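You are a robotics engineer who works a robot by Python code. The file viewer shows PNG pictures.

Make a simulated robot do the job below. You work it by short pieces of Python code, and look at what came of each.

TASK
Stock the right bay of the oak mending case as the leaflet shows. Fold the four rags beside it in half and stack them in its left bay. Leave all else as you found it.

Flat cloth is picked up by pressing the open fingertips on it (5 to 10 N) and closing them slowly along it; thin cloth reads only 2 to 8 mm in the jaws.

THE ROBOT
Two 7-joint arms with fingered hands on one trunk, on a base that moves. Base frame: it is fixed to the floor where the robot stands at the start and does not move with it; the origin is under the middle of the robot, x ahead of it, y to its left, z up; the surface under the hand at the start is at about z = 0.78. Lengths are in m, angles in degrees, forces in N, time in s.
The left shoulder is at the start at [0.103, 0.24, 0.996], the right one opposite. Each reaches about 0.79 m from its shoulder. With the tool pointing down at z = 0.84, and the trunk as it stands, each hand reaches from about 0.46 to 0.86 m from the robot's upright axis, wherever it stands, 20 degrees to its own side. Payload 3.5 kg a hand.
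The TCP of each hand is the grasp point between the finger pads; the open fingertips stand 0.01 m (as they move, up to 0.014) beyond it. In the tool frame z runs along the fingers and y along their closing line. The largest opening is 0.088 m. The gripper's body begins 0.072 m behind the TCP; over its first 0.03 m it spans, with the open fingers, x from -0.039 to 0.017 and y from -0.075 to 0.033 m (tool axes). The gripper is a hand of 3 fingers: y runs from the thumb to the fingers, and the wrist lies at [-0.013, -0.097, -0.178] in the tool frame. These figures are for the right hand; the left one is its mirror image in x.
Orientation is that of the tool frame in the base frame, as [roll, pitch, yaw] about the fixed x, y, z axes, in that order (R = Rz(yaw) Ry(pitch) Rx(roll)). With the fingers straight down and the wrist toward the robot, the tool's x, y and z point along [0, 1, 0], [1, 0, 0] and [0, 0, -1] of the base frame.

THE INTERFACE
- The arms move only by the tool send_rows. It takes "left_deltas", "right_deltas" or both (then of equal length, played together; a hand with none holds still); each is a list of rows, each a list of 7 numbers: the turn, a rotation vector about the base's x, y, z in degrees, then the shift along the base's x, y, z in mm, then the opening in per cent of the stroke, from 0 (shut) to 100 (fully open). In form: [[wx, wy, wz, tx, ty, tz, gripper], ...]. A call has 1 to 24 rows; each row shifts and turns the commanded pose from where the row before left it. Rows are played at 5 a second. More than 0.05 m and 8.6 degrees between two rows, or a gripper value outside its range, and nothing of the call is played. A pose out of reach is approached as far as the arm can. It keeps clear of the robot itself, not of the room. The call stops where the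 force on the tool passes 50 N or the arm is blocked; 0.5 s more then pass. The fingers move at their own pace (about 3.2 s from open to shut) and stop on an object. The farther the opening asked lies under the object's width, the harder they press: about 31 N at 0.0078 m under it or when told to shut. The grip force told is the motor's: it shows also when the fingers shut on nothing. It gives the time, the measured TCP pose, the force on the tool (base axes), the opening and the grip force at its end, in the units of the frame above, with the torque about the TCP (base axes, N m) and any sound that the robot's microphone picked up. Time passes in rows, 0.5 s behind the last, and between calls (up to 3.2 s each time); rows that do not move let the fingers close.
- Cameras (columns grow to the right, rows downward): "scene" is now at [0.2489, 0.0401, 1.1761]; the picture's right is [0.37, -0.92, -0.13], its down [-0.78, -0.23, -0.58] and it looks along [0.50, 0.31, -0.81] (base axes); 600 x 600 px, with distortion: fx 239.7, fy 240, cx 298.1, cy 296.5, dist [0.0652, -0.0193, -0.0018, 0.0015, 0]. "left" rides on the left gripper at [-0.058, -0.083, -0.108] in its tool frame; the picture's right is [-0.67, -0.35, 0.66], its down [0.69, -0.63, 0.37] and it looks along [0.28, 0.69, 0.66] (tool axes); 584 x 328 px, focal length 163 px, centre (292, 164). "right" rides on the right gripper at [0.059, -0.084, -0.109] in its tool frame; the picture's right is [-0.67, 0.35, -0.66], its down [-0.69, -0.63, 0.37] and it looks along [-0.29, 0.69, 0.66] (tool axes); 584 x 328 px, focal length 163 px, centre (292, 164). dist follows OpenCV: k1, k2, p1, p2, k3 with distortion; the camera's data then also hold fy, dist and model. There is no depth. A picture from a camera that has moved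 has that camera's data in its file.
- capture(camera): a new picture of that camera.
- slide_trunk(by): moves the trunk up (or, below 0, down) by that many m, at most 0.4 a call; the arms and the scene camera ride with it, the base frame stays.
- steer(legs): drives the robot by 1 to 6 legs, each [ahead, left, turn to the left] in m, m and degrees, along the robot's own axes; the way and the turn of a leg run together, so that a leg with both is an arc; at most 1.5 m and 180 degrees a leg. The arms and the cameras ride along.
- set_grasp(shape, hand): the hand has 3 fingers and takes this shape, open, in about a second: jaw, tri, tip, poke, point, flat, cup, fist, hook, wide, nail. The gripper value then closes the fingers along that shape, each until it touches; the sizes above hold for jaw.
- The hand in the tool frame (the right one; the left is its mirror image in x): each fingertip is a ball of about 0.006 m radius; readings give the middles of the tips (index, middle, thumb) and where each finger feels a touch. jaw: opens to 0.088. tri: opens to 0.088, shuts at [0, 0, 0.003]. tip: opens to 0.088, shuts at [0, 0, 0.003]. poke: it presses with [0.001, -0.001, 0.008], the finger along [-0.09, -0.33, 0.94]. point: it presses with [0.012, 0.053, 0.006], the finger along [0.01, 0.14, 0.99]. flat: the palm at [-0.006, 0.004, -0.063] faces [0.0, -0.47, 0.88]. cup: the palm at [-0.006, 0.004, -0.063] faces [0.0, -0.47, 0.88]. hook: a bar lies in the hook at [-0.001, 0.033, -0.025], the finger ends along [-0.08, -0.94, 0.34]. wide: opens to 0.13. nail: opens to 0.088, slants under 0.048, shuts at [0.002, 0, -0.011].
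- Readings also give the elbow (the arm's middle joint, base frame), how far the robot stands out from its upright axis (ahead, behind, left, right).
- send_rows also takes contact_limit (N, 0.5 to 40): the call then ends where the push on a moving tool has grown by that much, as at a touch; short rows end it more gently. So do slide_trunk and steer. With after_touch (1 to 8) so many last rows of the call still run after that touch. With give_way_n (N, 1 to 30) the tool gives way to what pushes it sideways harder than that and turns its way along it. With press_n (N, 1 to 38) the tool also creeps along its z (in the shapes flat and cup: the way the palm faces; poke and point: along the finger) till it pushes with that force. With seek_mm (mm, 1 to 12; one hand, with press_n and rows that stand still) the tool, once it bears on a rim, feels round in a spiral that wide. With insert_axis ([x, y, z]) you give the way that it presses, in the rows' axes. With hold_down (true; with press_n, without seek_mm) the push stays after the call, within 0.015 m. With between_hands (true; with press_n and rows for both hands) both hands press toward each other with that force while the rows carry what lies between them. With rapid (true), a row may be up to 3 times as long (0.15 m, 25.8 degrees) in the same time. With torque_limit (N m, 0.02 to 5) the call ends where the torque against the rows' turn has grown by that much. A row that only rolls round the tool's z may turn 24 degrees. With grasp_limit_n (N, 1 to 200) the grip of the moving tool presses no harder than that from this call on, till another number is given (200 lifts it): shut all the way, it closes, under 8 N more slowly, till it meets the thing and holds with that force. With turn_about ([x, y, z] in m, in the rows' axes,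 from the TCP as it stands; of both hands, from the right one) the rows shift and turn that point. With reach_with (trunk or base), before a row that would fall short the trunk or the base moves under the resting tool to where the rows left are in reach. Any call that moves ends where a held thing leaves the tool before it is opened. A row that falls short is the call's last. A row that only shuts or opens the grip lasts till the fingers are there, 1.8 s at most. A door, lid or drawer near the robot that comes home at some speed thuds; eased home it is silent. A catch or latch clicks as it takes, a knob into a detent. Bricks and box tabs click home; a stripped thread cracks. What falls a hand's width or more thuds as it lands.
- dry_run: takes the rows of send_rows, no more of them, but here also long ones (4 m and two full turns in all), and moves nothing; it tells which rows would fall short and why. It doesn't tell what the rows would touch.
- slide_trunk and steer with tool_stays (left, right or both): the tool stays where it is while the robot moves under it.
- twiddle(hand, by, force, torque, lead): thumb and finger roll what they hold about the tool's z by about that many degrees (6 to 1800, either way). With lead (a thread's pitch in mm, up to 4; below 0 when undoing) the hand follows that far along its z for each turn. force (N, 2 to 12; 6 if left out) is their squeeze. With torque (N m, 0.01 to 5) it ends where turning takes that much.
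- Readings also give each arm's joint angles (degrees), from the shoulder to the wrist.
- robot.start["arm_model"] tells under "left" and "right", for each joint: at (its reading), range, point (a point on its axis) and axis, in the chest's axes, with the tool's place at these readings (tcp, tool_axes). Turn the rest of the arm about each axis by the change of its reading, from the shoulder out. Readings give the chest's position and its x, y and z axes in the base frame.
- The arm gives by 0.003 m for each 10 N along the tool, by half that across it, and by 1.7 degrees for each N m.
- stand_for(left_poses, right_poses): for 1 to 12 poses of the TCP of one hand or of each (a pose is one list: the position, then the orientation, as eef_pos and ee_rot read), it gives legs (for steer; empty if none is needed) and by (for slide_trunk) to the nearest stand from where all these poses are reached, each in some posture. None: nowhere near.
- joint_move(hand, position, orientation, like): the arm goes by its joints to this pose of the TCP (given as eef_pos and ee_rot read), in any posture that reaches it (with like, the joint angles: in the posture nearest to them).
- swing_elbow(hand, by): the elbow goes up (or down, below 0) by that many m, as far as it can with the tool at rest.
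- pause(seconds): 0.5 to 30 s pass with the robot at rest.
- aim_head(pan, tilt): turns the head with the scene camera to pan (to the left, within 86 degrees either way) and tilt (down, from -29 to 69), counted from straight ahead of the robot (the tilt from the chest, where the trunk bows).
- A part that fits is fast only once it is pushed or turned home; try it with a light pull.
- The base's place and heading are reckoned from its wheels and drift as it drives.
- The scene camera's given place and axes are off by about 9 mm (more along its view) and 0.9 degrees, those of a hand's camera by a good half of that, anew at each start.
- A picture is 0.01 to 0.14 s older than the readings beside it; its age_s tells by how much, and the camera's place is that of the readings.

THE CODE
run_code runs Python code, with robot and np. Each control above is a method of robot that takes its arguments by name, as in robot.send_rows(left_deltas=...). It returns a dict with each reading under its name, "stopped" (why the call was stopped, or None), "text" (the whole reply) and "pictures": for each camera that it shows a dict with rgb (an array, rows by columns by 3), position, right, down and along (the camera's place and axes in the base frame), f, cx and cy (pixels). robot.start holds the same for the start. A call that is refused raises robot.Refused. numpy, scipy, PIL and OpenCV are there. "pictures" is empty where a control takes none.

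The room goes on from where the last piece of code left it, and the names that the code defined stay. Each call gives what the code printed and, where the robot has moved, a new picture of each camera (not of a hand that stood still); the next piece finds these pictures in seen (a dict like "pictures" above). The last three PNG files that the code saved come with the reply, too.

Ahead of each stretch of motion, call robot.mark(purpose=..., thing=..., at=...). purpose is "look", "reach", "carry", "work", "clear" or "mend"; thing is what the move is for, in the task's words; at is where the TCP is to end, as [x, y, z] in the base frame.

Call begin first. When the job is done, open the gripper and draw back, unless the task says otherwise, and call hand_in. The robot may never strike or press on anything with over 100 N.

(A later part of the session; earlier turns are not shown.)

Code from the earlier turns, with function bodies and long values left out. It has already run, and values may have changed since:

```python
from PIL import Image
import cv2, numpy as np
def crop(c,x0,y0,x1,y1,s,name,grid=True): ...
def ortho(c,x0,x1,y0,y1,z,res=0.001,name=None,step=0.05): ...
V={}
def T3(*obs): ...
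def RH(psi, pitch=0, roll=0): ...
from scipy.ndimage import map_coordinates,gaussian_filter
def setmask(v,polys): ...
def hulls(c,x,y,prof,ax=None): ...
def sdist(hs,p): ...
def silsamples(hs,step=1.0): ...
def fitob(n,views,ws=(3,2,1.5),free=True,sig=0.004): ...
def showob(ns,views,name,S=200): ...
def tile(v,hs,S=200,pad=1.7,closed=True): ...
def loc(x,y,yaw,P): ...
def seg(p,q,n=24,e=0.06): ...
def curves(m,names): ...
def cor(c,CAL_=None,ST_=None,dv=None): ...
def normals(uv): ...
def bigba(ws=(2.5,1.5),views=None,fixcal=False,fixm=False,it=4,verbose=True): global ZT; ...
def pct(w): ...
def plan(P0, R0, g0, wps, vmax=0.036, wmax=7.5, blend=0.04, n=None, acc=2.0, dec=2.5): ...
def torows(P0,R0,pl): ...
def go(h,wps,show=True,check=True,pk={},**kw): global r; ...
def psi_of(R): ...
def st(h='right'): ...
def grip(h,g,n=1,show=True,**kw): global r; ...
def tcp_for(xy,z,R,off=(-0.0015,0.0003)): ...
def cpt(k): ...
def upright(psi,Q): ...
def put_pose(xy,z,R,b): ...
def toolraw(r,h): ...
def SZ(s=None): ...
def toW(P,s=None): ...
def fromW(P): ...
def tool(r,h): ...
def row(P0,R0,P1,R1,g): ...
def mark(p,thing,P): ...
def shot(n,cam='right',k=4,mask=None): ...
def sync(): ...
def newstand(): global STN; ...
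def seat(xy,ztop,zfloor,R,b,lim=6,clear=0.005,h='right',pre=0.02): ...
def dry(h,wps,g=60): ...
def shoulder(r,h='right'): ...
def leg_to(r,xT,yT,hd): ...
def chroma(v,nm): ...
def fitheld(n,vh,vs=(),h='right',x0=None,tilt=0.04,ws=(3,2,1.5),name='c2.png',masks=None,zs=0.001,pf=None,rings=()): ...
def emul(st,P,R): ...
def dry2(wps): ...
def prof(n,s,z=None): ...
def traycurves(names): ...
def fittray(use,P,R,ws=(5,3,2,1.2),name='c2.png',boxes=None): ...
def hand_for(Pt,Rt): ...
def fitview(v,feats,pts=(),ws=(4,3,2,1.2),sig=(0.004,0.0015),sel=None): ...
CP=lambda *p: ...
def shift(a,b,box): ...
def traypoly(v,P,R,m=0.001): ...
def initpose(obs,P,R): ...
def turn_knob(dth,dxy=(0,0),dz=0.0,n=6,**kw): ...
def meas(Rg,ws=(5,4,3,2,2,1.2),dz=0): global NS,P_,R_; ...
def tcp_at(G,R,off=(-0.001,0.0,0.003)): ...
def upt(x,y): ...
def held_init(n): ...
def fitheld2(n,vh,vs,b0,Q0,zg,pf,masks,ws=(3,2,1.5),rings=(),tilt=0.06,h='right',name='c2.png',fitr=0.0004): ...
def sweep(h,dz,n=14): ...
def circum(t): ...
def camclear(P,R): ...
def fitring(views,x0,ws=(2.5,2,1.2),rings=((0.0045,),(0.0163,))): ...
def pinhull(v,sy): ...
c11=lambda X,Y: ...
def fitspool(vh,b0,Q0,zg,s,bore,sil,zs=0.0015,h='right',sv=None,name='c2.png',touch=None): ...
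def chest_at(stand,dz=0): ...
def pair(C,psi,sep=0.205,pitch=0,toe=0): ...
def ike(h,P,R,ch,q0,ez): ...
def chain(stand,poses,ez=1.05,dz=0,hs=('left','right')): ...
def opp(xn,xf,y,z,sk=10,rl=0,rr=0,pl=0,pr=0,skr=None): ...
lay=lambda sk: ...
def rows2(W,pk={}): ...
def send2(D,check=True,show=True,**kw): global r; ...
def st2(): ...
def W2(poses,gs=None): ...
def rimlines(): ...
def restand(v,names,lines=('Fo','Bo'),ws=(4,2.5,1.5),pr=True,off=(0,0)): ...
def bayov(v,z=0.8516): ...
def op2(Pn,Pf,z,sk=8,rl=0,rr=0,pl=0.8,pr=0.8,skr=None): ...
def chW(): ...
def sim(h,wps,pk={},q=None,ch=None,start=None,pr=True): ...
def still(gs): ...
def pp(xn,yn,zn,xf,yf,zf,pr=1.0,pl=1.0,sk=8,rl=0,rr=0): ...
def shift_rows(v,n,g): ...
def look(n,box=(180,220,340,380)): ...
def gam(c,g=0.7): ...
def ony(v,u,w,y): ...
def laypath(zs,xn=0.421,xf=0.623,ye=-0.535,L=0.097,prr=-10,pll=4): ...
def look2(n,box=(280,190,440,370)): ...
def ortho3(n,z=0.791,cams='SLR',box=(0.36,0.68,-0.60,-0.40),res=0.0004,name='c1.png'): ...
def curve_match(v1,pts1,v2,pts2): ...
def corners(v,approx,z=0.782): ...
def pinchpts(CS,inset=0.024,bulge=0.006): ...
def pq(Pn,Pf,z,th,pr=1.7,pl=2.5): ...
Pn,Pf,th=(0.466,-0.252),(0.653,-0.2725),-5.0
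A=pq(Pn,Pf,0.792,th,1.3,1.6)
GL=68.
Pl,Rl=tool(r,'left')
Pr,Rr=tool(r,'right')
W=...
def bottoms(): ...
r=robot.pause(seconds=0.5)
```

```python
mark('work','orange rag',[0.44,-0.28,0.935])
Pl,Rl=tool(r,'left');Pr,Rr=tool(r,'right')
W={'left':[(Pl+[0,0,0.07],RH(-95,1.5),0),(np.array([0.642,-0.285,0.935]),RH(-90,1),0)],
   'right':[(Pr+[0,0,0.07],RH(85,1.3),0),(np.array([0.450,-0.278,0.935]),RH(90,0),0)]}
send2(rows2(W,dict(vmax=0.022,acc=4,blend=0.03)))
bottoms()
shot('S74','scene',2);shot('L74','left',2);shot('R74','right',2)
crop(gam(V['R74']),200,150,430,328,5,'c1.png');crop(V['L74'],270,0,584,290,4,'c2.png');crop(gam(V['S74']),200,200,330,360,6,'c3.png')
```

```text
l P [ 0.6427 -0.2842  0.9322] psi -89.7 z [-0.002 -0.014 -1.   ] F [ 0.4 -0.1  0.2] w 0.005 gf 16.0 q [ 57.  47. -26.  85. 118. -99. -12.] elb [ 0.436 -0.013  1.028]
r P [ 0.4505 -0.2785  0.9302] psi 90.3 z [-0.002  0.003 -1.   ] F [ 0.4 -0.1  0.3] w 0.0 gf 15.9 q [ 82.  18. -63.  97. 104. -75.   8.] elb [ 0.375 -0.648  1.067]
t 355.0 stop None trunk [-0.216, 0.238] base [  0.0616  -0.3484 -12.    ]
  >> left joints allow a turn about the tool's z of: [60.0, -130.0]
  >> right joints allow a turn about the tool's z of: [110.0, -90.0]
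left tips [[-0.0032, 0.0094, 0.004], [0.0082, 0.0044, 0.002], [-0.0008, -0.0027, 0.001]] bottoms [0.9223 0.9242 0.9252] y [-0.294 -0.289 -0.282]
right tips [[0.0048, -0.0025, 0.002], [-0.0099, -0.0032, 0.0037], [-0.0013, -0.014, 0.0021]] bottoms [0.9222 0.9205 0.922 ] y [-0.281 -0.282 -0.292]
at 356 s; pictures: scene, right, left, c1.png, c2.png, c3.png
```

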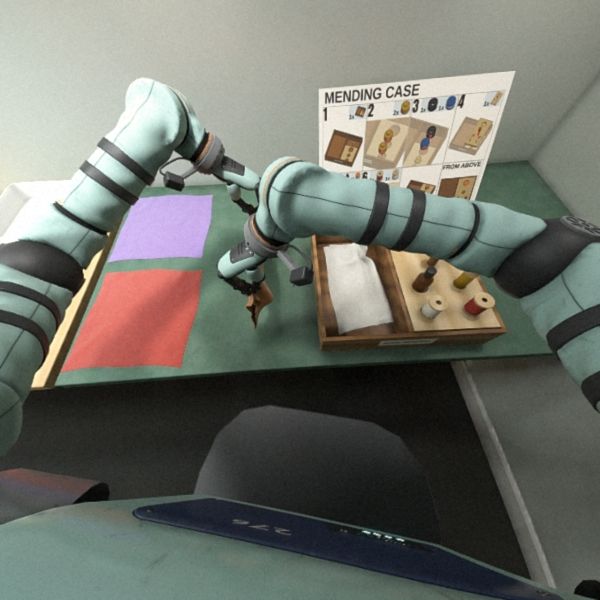

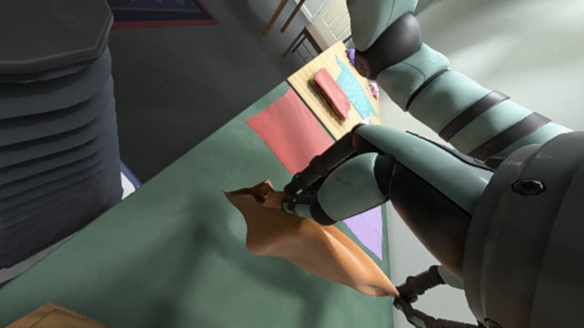

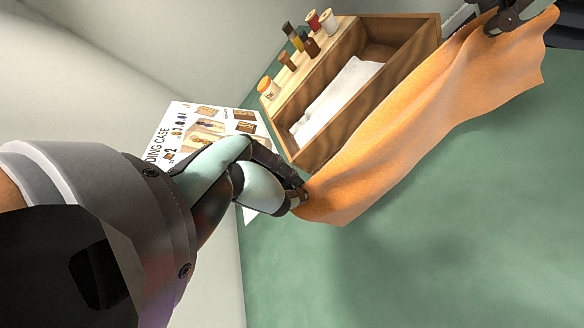

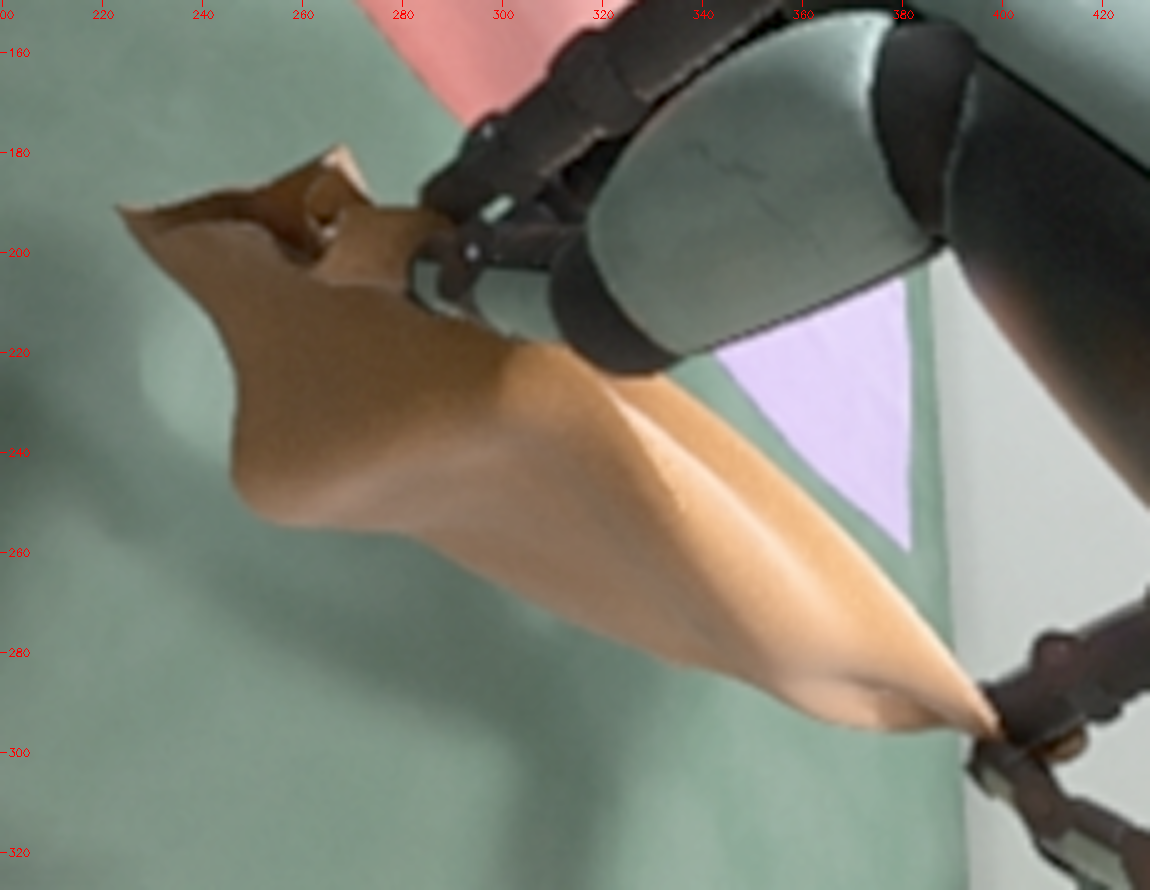

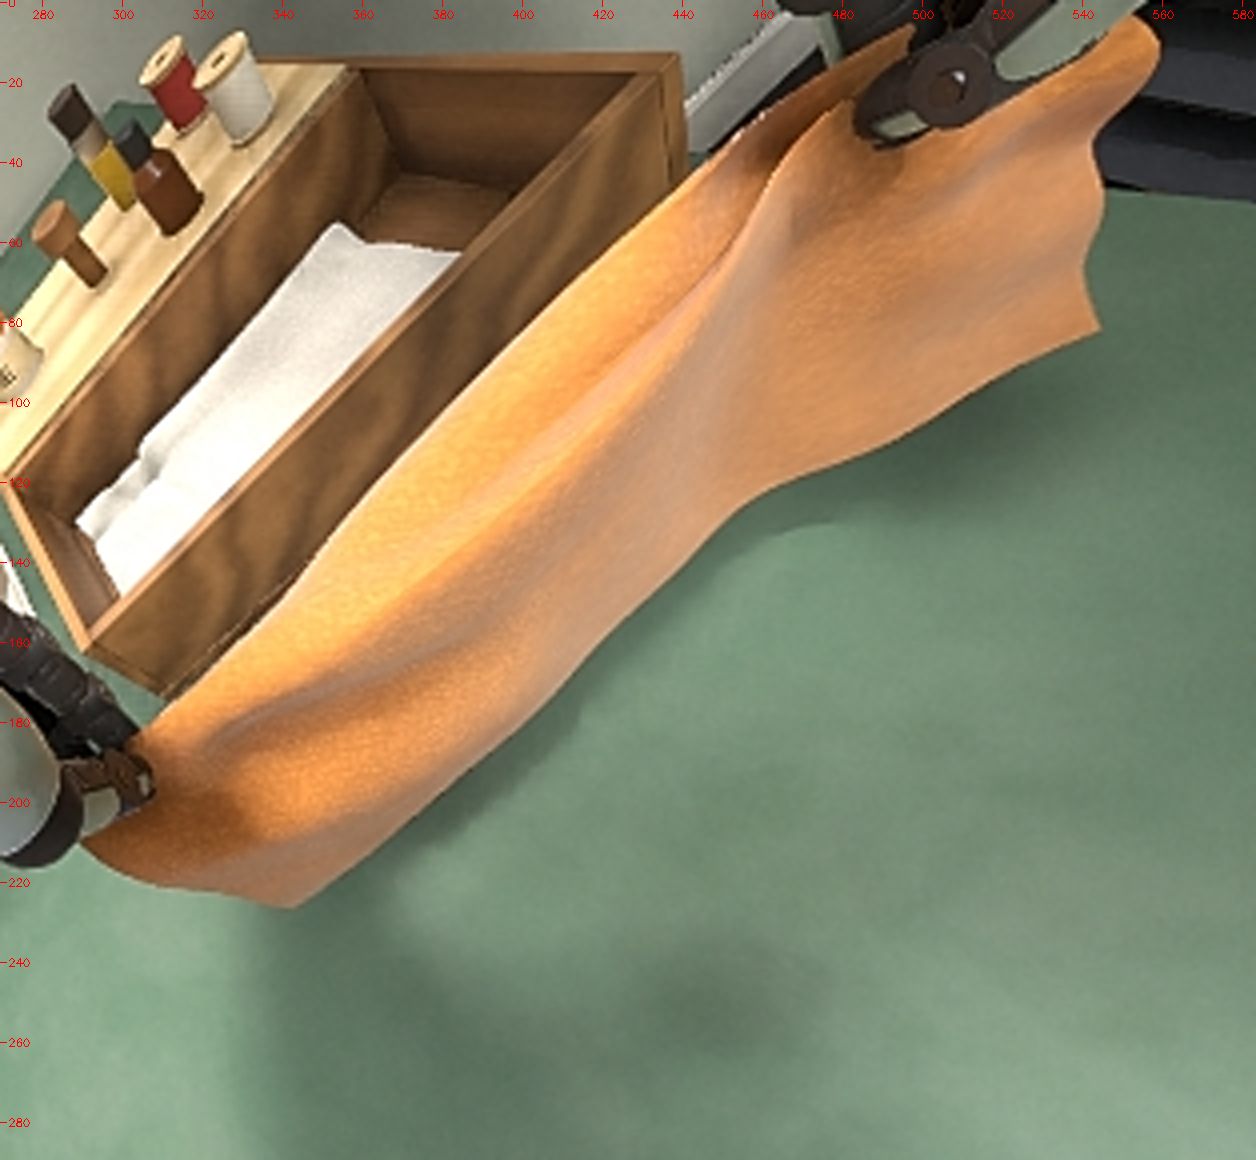

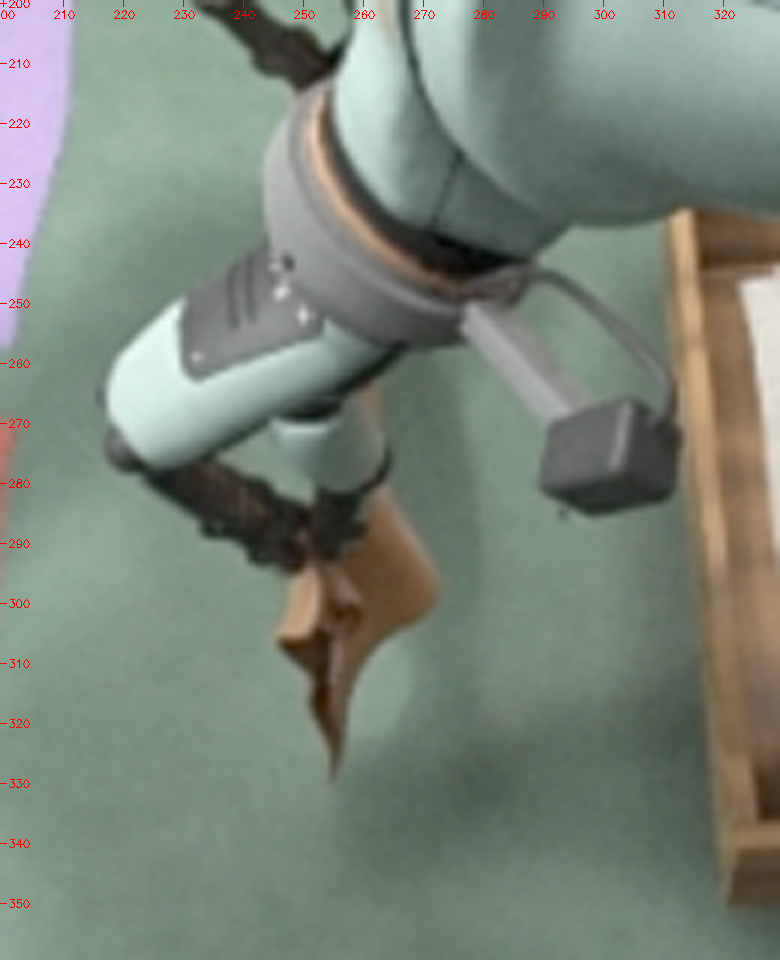

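```python
shot('S75','scene',6);shot('L75','left',4);shot('R75','right',6)
print('nearL',T3(('S74',(255,330)),('R74',(223.5,191)),('L74',(544.5,82))))
print('bulge',T3(('S74',(273,298)),('R74',(247,247))))
print('top pleat',T3(('S74',(245.5,306)),('R74',(267,178.5)),('L74',(559,10))))
for y in(-0.27,-0.28,-0.29): print(y,ony('L74',343,226,y).round(3),ony('L74',452,128,y).round(3))
crop(gam(V['R75'],0.6),212,165,302,260,11,'c1.png');crop(gam(V['S75'],0.6),235,280,285,340,14,'c2.png')
```

```text
nearL (array([ 0.4156, -0.2716,  0.8224]), np.float64(2.2))
bulge (array([ 0.4661, -0.3183,  0.8636]), np.float64(1.2))
top pleat (array([ 0.4306, -0.2715,  0.9063]), np.float64(1.6))
-0.27 [ 0.656 -0.27   0.835] [ 0.505 -0.27   0.868]
-0.28 [ 0.665 -0.28   0.807] [ 0.495 -0.28   0.845]
-0.29 [ 0.675 -0.29   0.779] [ 0.485 -0.29   0.821]
at 356 s; pictures: c1.png, c2.png
```

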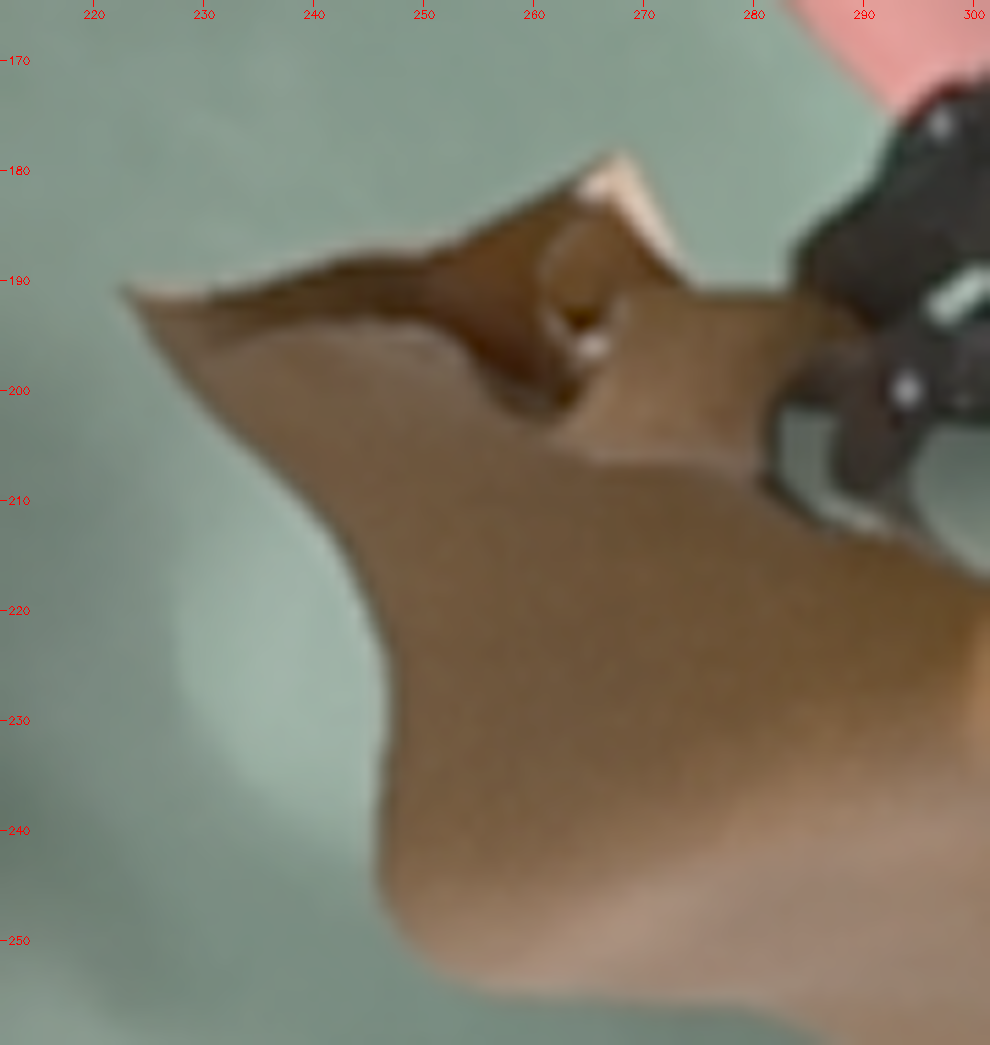

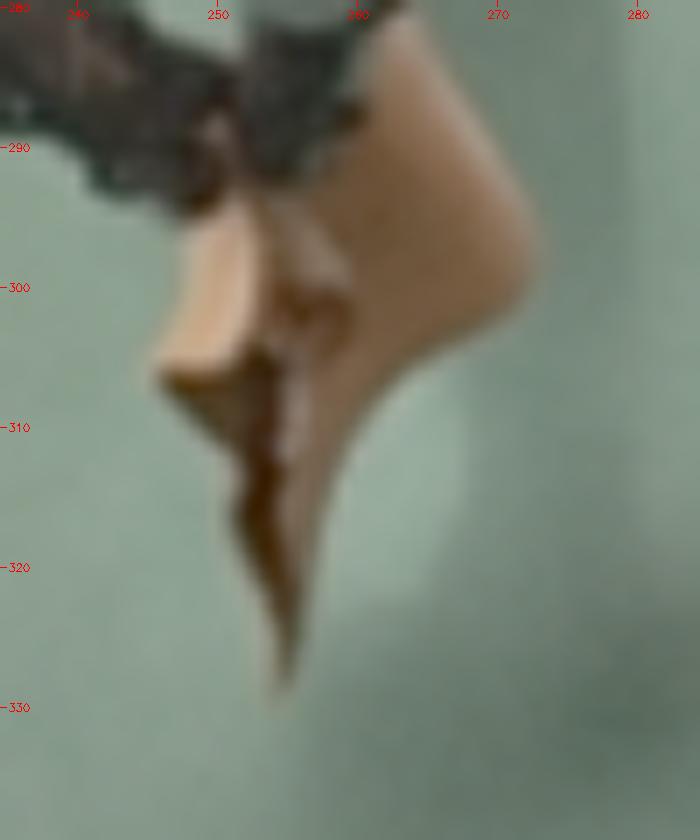

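```python
def laywps(xn,xf,zs,L,ye=-0.535,dr=0.008,dl=0.002,ze=0.019):
    f=lambda y,z,pr,pl,dx=0:pp(xn+dx,y+dr,z,xf+dx,y+dl,z,pr,pl,0)
    return [f(-0.385,0.852+L+0.012,-2,1),f(-0.428,0.852+L+0.004,-3,1),f(ye+0.099,zs+L,-5,1),f(ye,zs+ze,-10,4)]
LP=laywps(0.435,0.629,0.793,0.106)
W=W2(LP,0);D=rows2(W,dict(vmax=0.02,blend=0.02));print(len(D['left_deltas']))
o=sim('right',W['right'],dict(vmax=0.02,blend=0.02),pr=False);print(o[-1][2][3],min(x[2][3][2] for x in o))
mark('carry','orange rag',LP[-1]['right'][0])
send2(D)
bottoms();look2(76);ortho3(76,0.796)
```

```text
20
[ 0.265  -0.8123  1.0242] 1.0241929344853071
l P [ 0.6296 -0.5337  0.8128] psi -90.0 z [ 0.002 -0.068 -0.998] F [-1.5 -1.2  0.1] w 0.005 gf 16.1 q [ 68.   9. -37.  48.  91. -73. -28.] elb [ 0.437 -0.219  0.998]
r P [ 0.4345 -0.527   0.8119] psi 90.1 z [ 0.    -0.175 -0.985] F [1.4 0.2 1.4] w 0.0 gf 15.9 q [ 59.  50. -62. 110. 104. -78. -15.] elb [ 0.265 -0.813  1.027]
t 360.7 stop None trunk [-0.216, 0.238] base [  0.0616  -0.3484 -12.    ]
  >> left joints allow a turn about the tool's z of: [10.0, -120.0]
  >> right joints allow a turn about the tool's z of: [150.0, -230.0]
left tips [[-0.0032, 0.0094, 0.004], [0.0082, 0.0044, 0.002], [-0.0008, -0.0027, 0.001]] bottoms [0.8034 0.8051 0.8056] y [-0.543 -0.538 -0.531]
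right tips [[0.0048, -0.0025, 0.002], [-0.0099, -0.0032, 0.0037], [-0.0013, -0.014, 0.0021]] bottoms [0.8044 0.8028 0.8063] y [-0.53  -0.531 -0.541]
at 361 s; pictures: scene, right, left, c2.png, c3.png, c1.png
```

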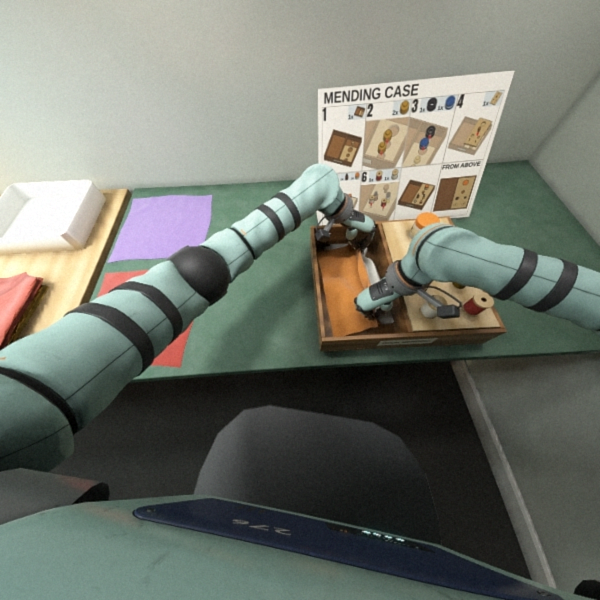

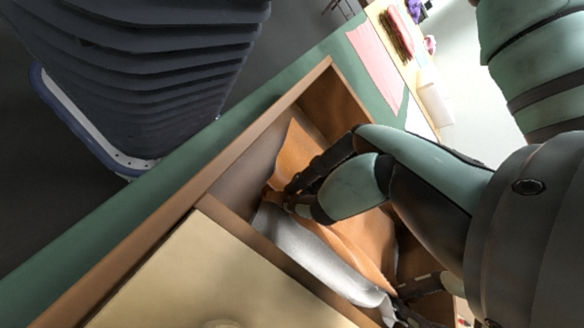

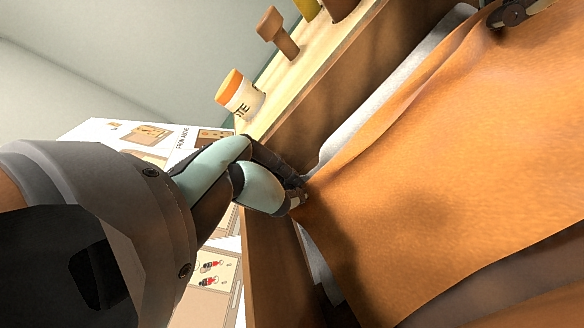

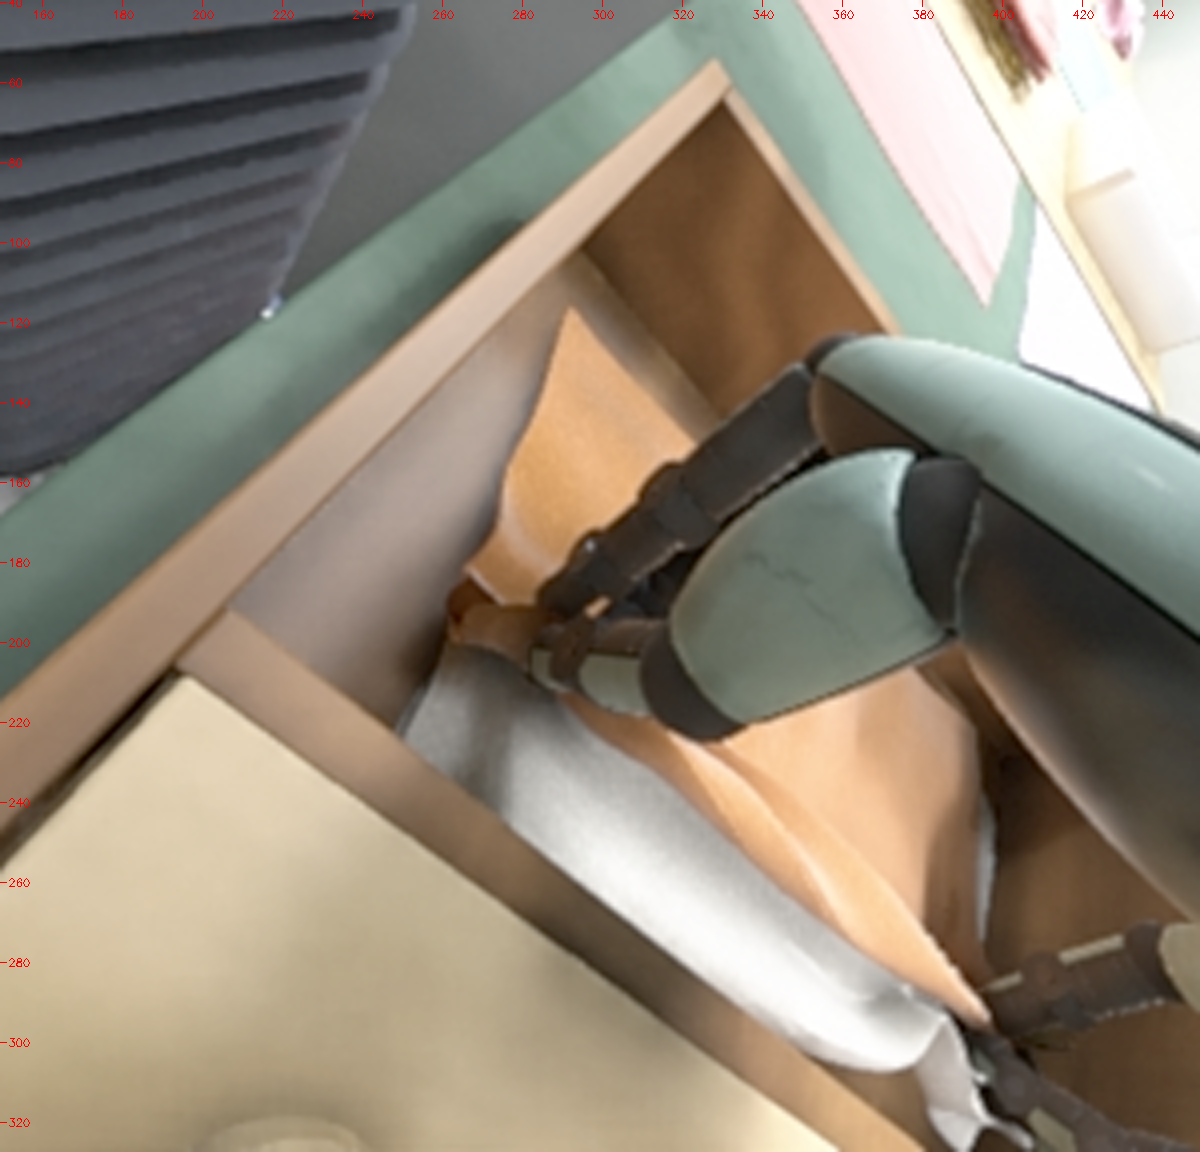

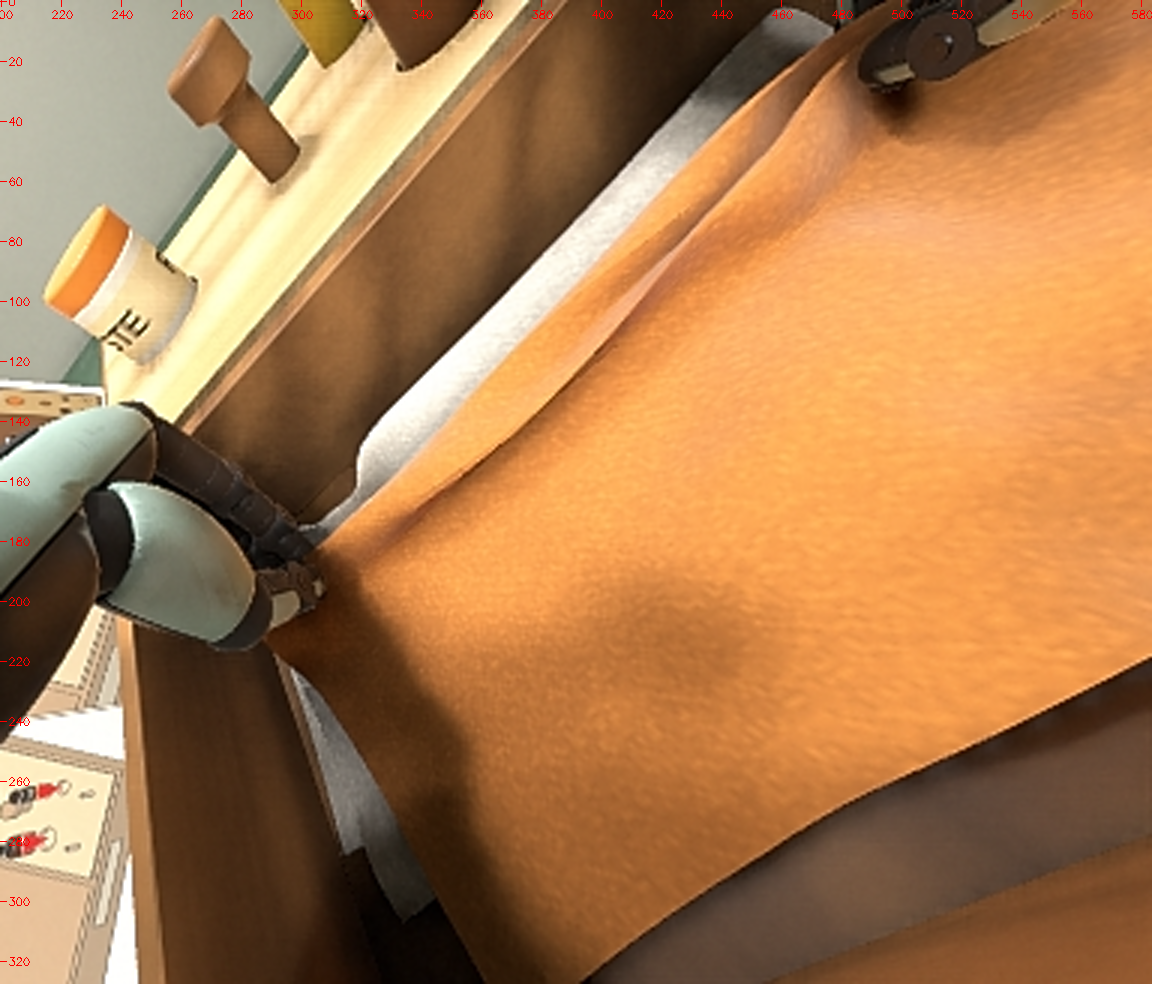

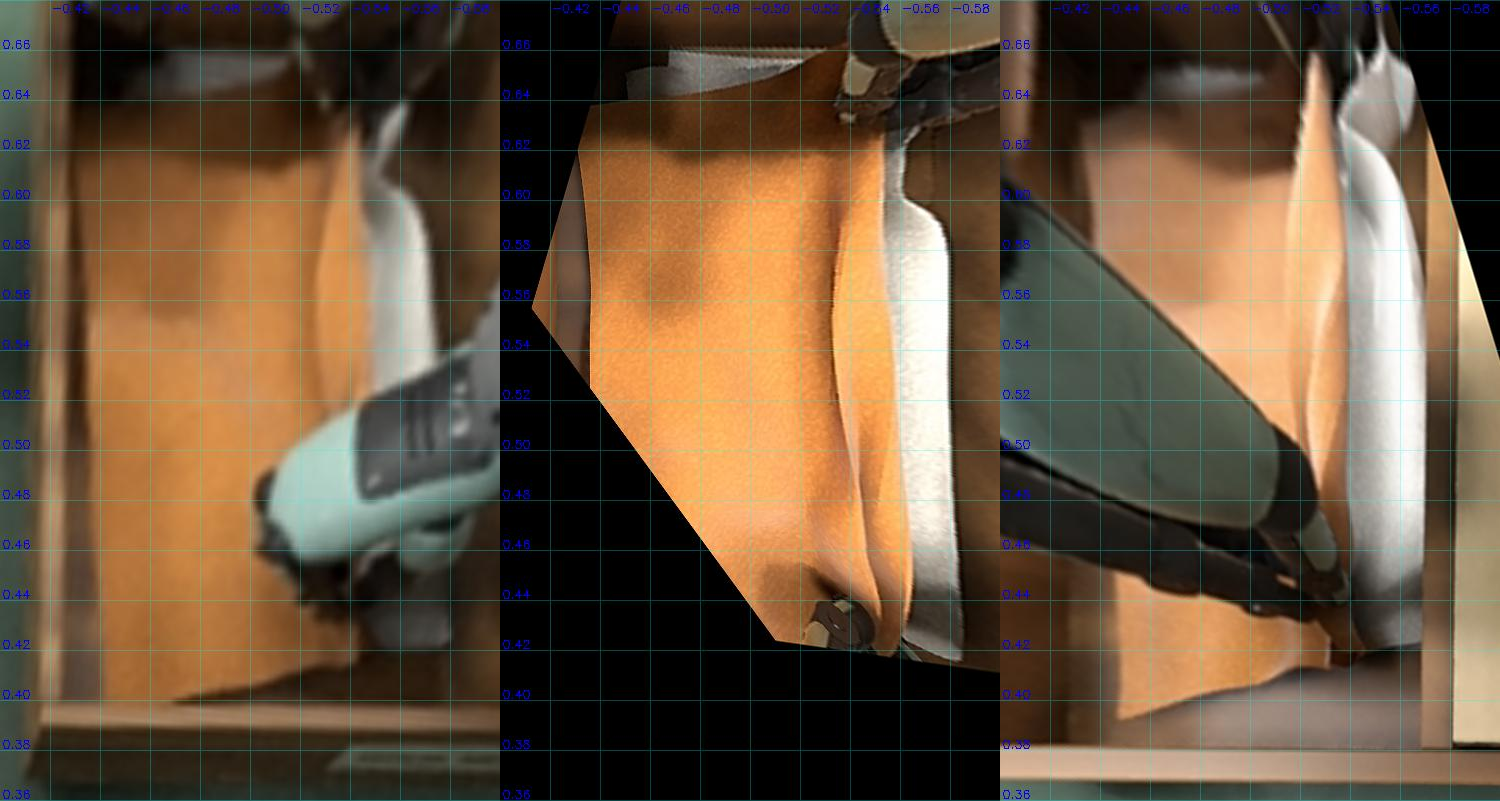

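```python
xn,xf=0.435,0.629
p0=pp(xn,-0.538,0.813,xf,-0.544,0.813,-16,10,0)
send2(rows2(W2([p0],0),dict(n=4)),show=False)
mark('clear','orange rag',[xn,-0.53,0.94])
def release(xn,xf,z0,yr=-0.548,yl=-0.552,zend=0.94):
    p1=pp(xn,yr,z0+0.010,xf,yl,z0+0.010,-23,16,0)
    p2=pp(xn,yr-0.004,z0+0.045,xf,yl-0.003,z0+0.045,-20,13,0)
    p3=pp(xn,-0.52,zend,xf,-0.52,zend,-6,3,0)
    D1=rows2(W2([p1,p2,p3],[20,24,50]),dict(vmax=0.016,wmax=3.5,blend=0.01))
    send2({k:[[0,0,0,0,0,0,18.]]+[x[:6]+[max(x[6],18.)] for x in v] for k,v in D1.items()})
release(xn,xf,0.813)
shot('S77','scene',6);shot('L77','left');shot('R77','right',8);ortho3(77,0.796)
crop(gam(V['R77'],0.7),205,130,375,310,7,'c2.png');crop(gam(V['L77'],0.9),315,60,584,320,4,'c3.png')
```

```text
l P [ 0.6287 -0.5197  0.9402] psi -89.9 z [ 0.004 -0.056 -0.998] F [-1.  -1.6  0.1] w 0.0428 gf 0.1 q [ 75.  18. -36.  64.  99. -88.  -7.] elb [ 0.465 -0.192  1.044]
r P [ 0.4351 -0.5201  0.94  ] psi 90.1 z [ 0.    -0.108 -0.994] F [0. 0. 1.] w 0.0431 gf 0.0 q [ 71.  56. -55. 117. 123. -84.  -7.] elb [ 0.277 -0.827  1.096]
t 365.5 stop None trunk [-0.216, 0.238] base [  0.0616  -0.3484 -12.    ]
  >> left joints allow a turn about the tool's z of: [30.0, -140.0]
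  >> right joints allow a turn about the tool's z of: [120.0, -70.0]
at 365 s; pictures: scene, right, left, c1.png, c2.png, c3.png
```

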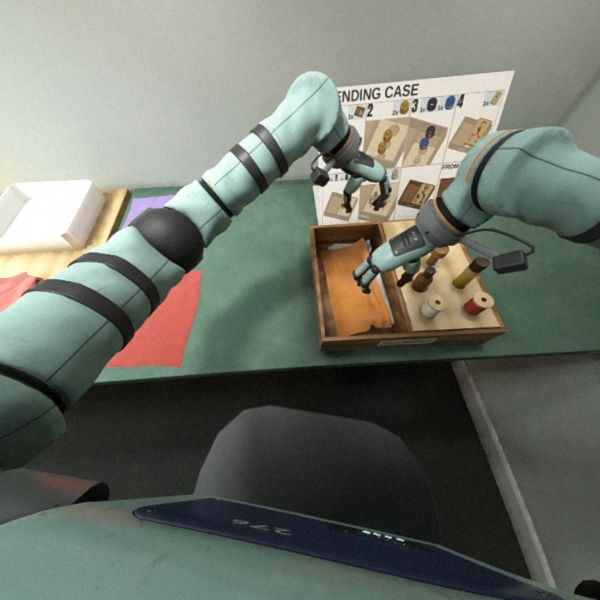

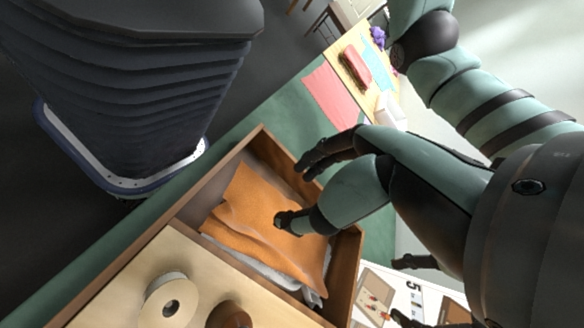

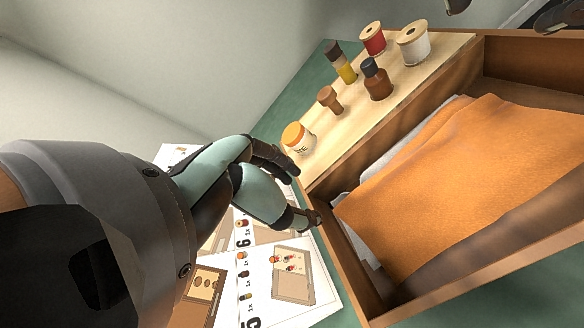

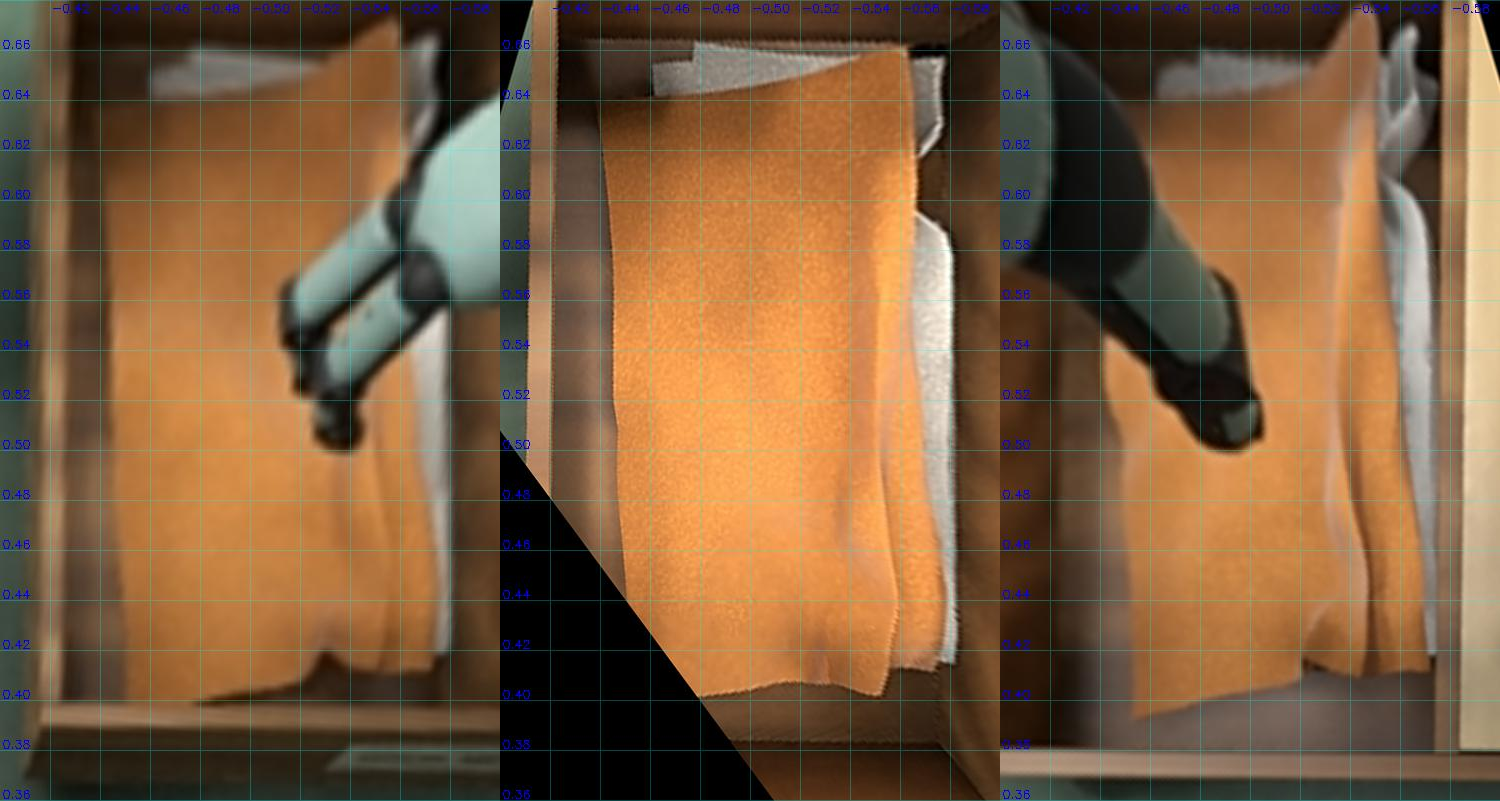

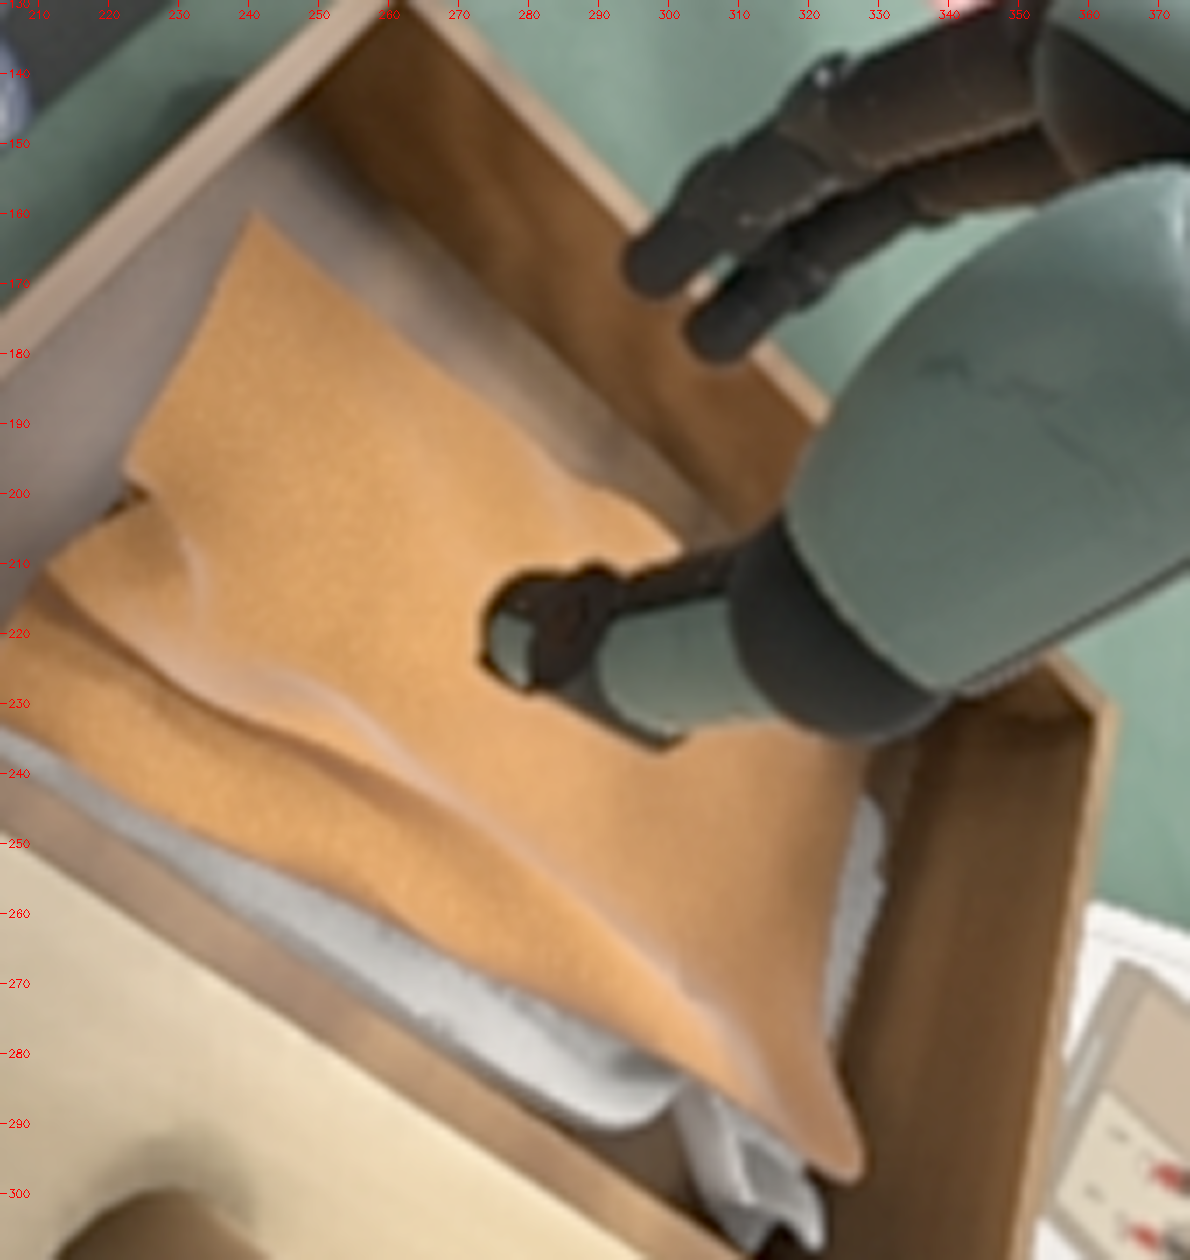

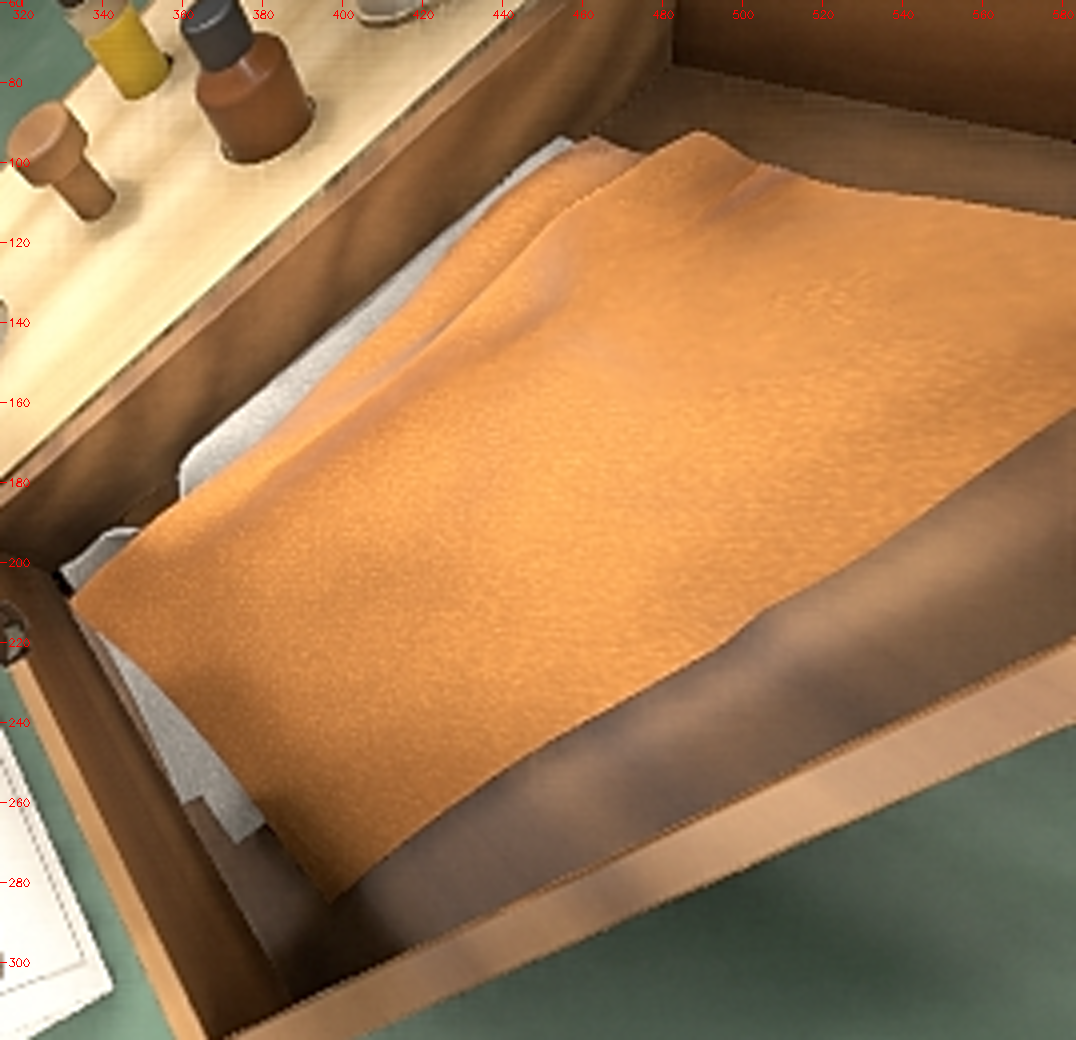

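```python
for uv in[(335,283),(283,256),(365,295),(229,197)]:
    print(uv,[ony('R74',*uv,y).round(3).tolist() for y in(-0.275,-0.285,-0.295)])
ims=[]
for k in 'SLR':
    a=ortho(cor(k+'77'),0.37,0.68,-0.59,-0.41,0.797,0.0004).astype(np.float32)
    g=np.log(a[...,0]+a[...,1]+10);hp=gaussian_filter(g,3)-gaussian_filter(g,22)
    ims.append(np.clip(128+hp*1500,0,255).astype(np.uint8))
Image.fromarray(np.hstack(ims)).save('c1.png')
crop(gam(V['R75'],0.6),270,220,410,310,8,'c2.png');crop(gam(V['L75'],0.8),270,160,420,250,8,'c3.png')
```

```text
(335, 283) [[0.66, -0.275, 0.822], [0.63, -0.285, 0.846], [0.6, -0.295, 0.869]]
(283, 256) [[0.571, -0.275, 0.778], [0.551, -0.285, 0.806], [0.531, -0.295, 0.835]]
(365, 295) [[0.693, -0.275, 0.858], [0.66, -0.285, 0.877], [0.626, -0.295, 0.897]]
(229, 197) [[0.425, -0.275, 0.829], [0.421, -0.285, 0.852], [0.418, -0.295, 0.874]]
at 365 s; pictures: c1.png, c2.png, c3.png
```

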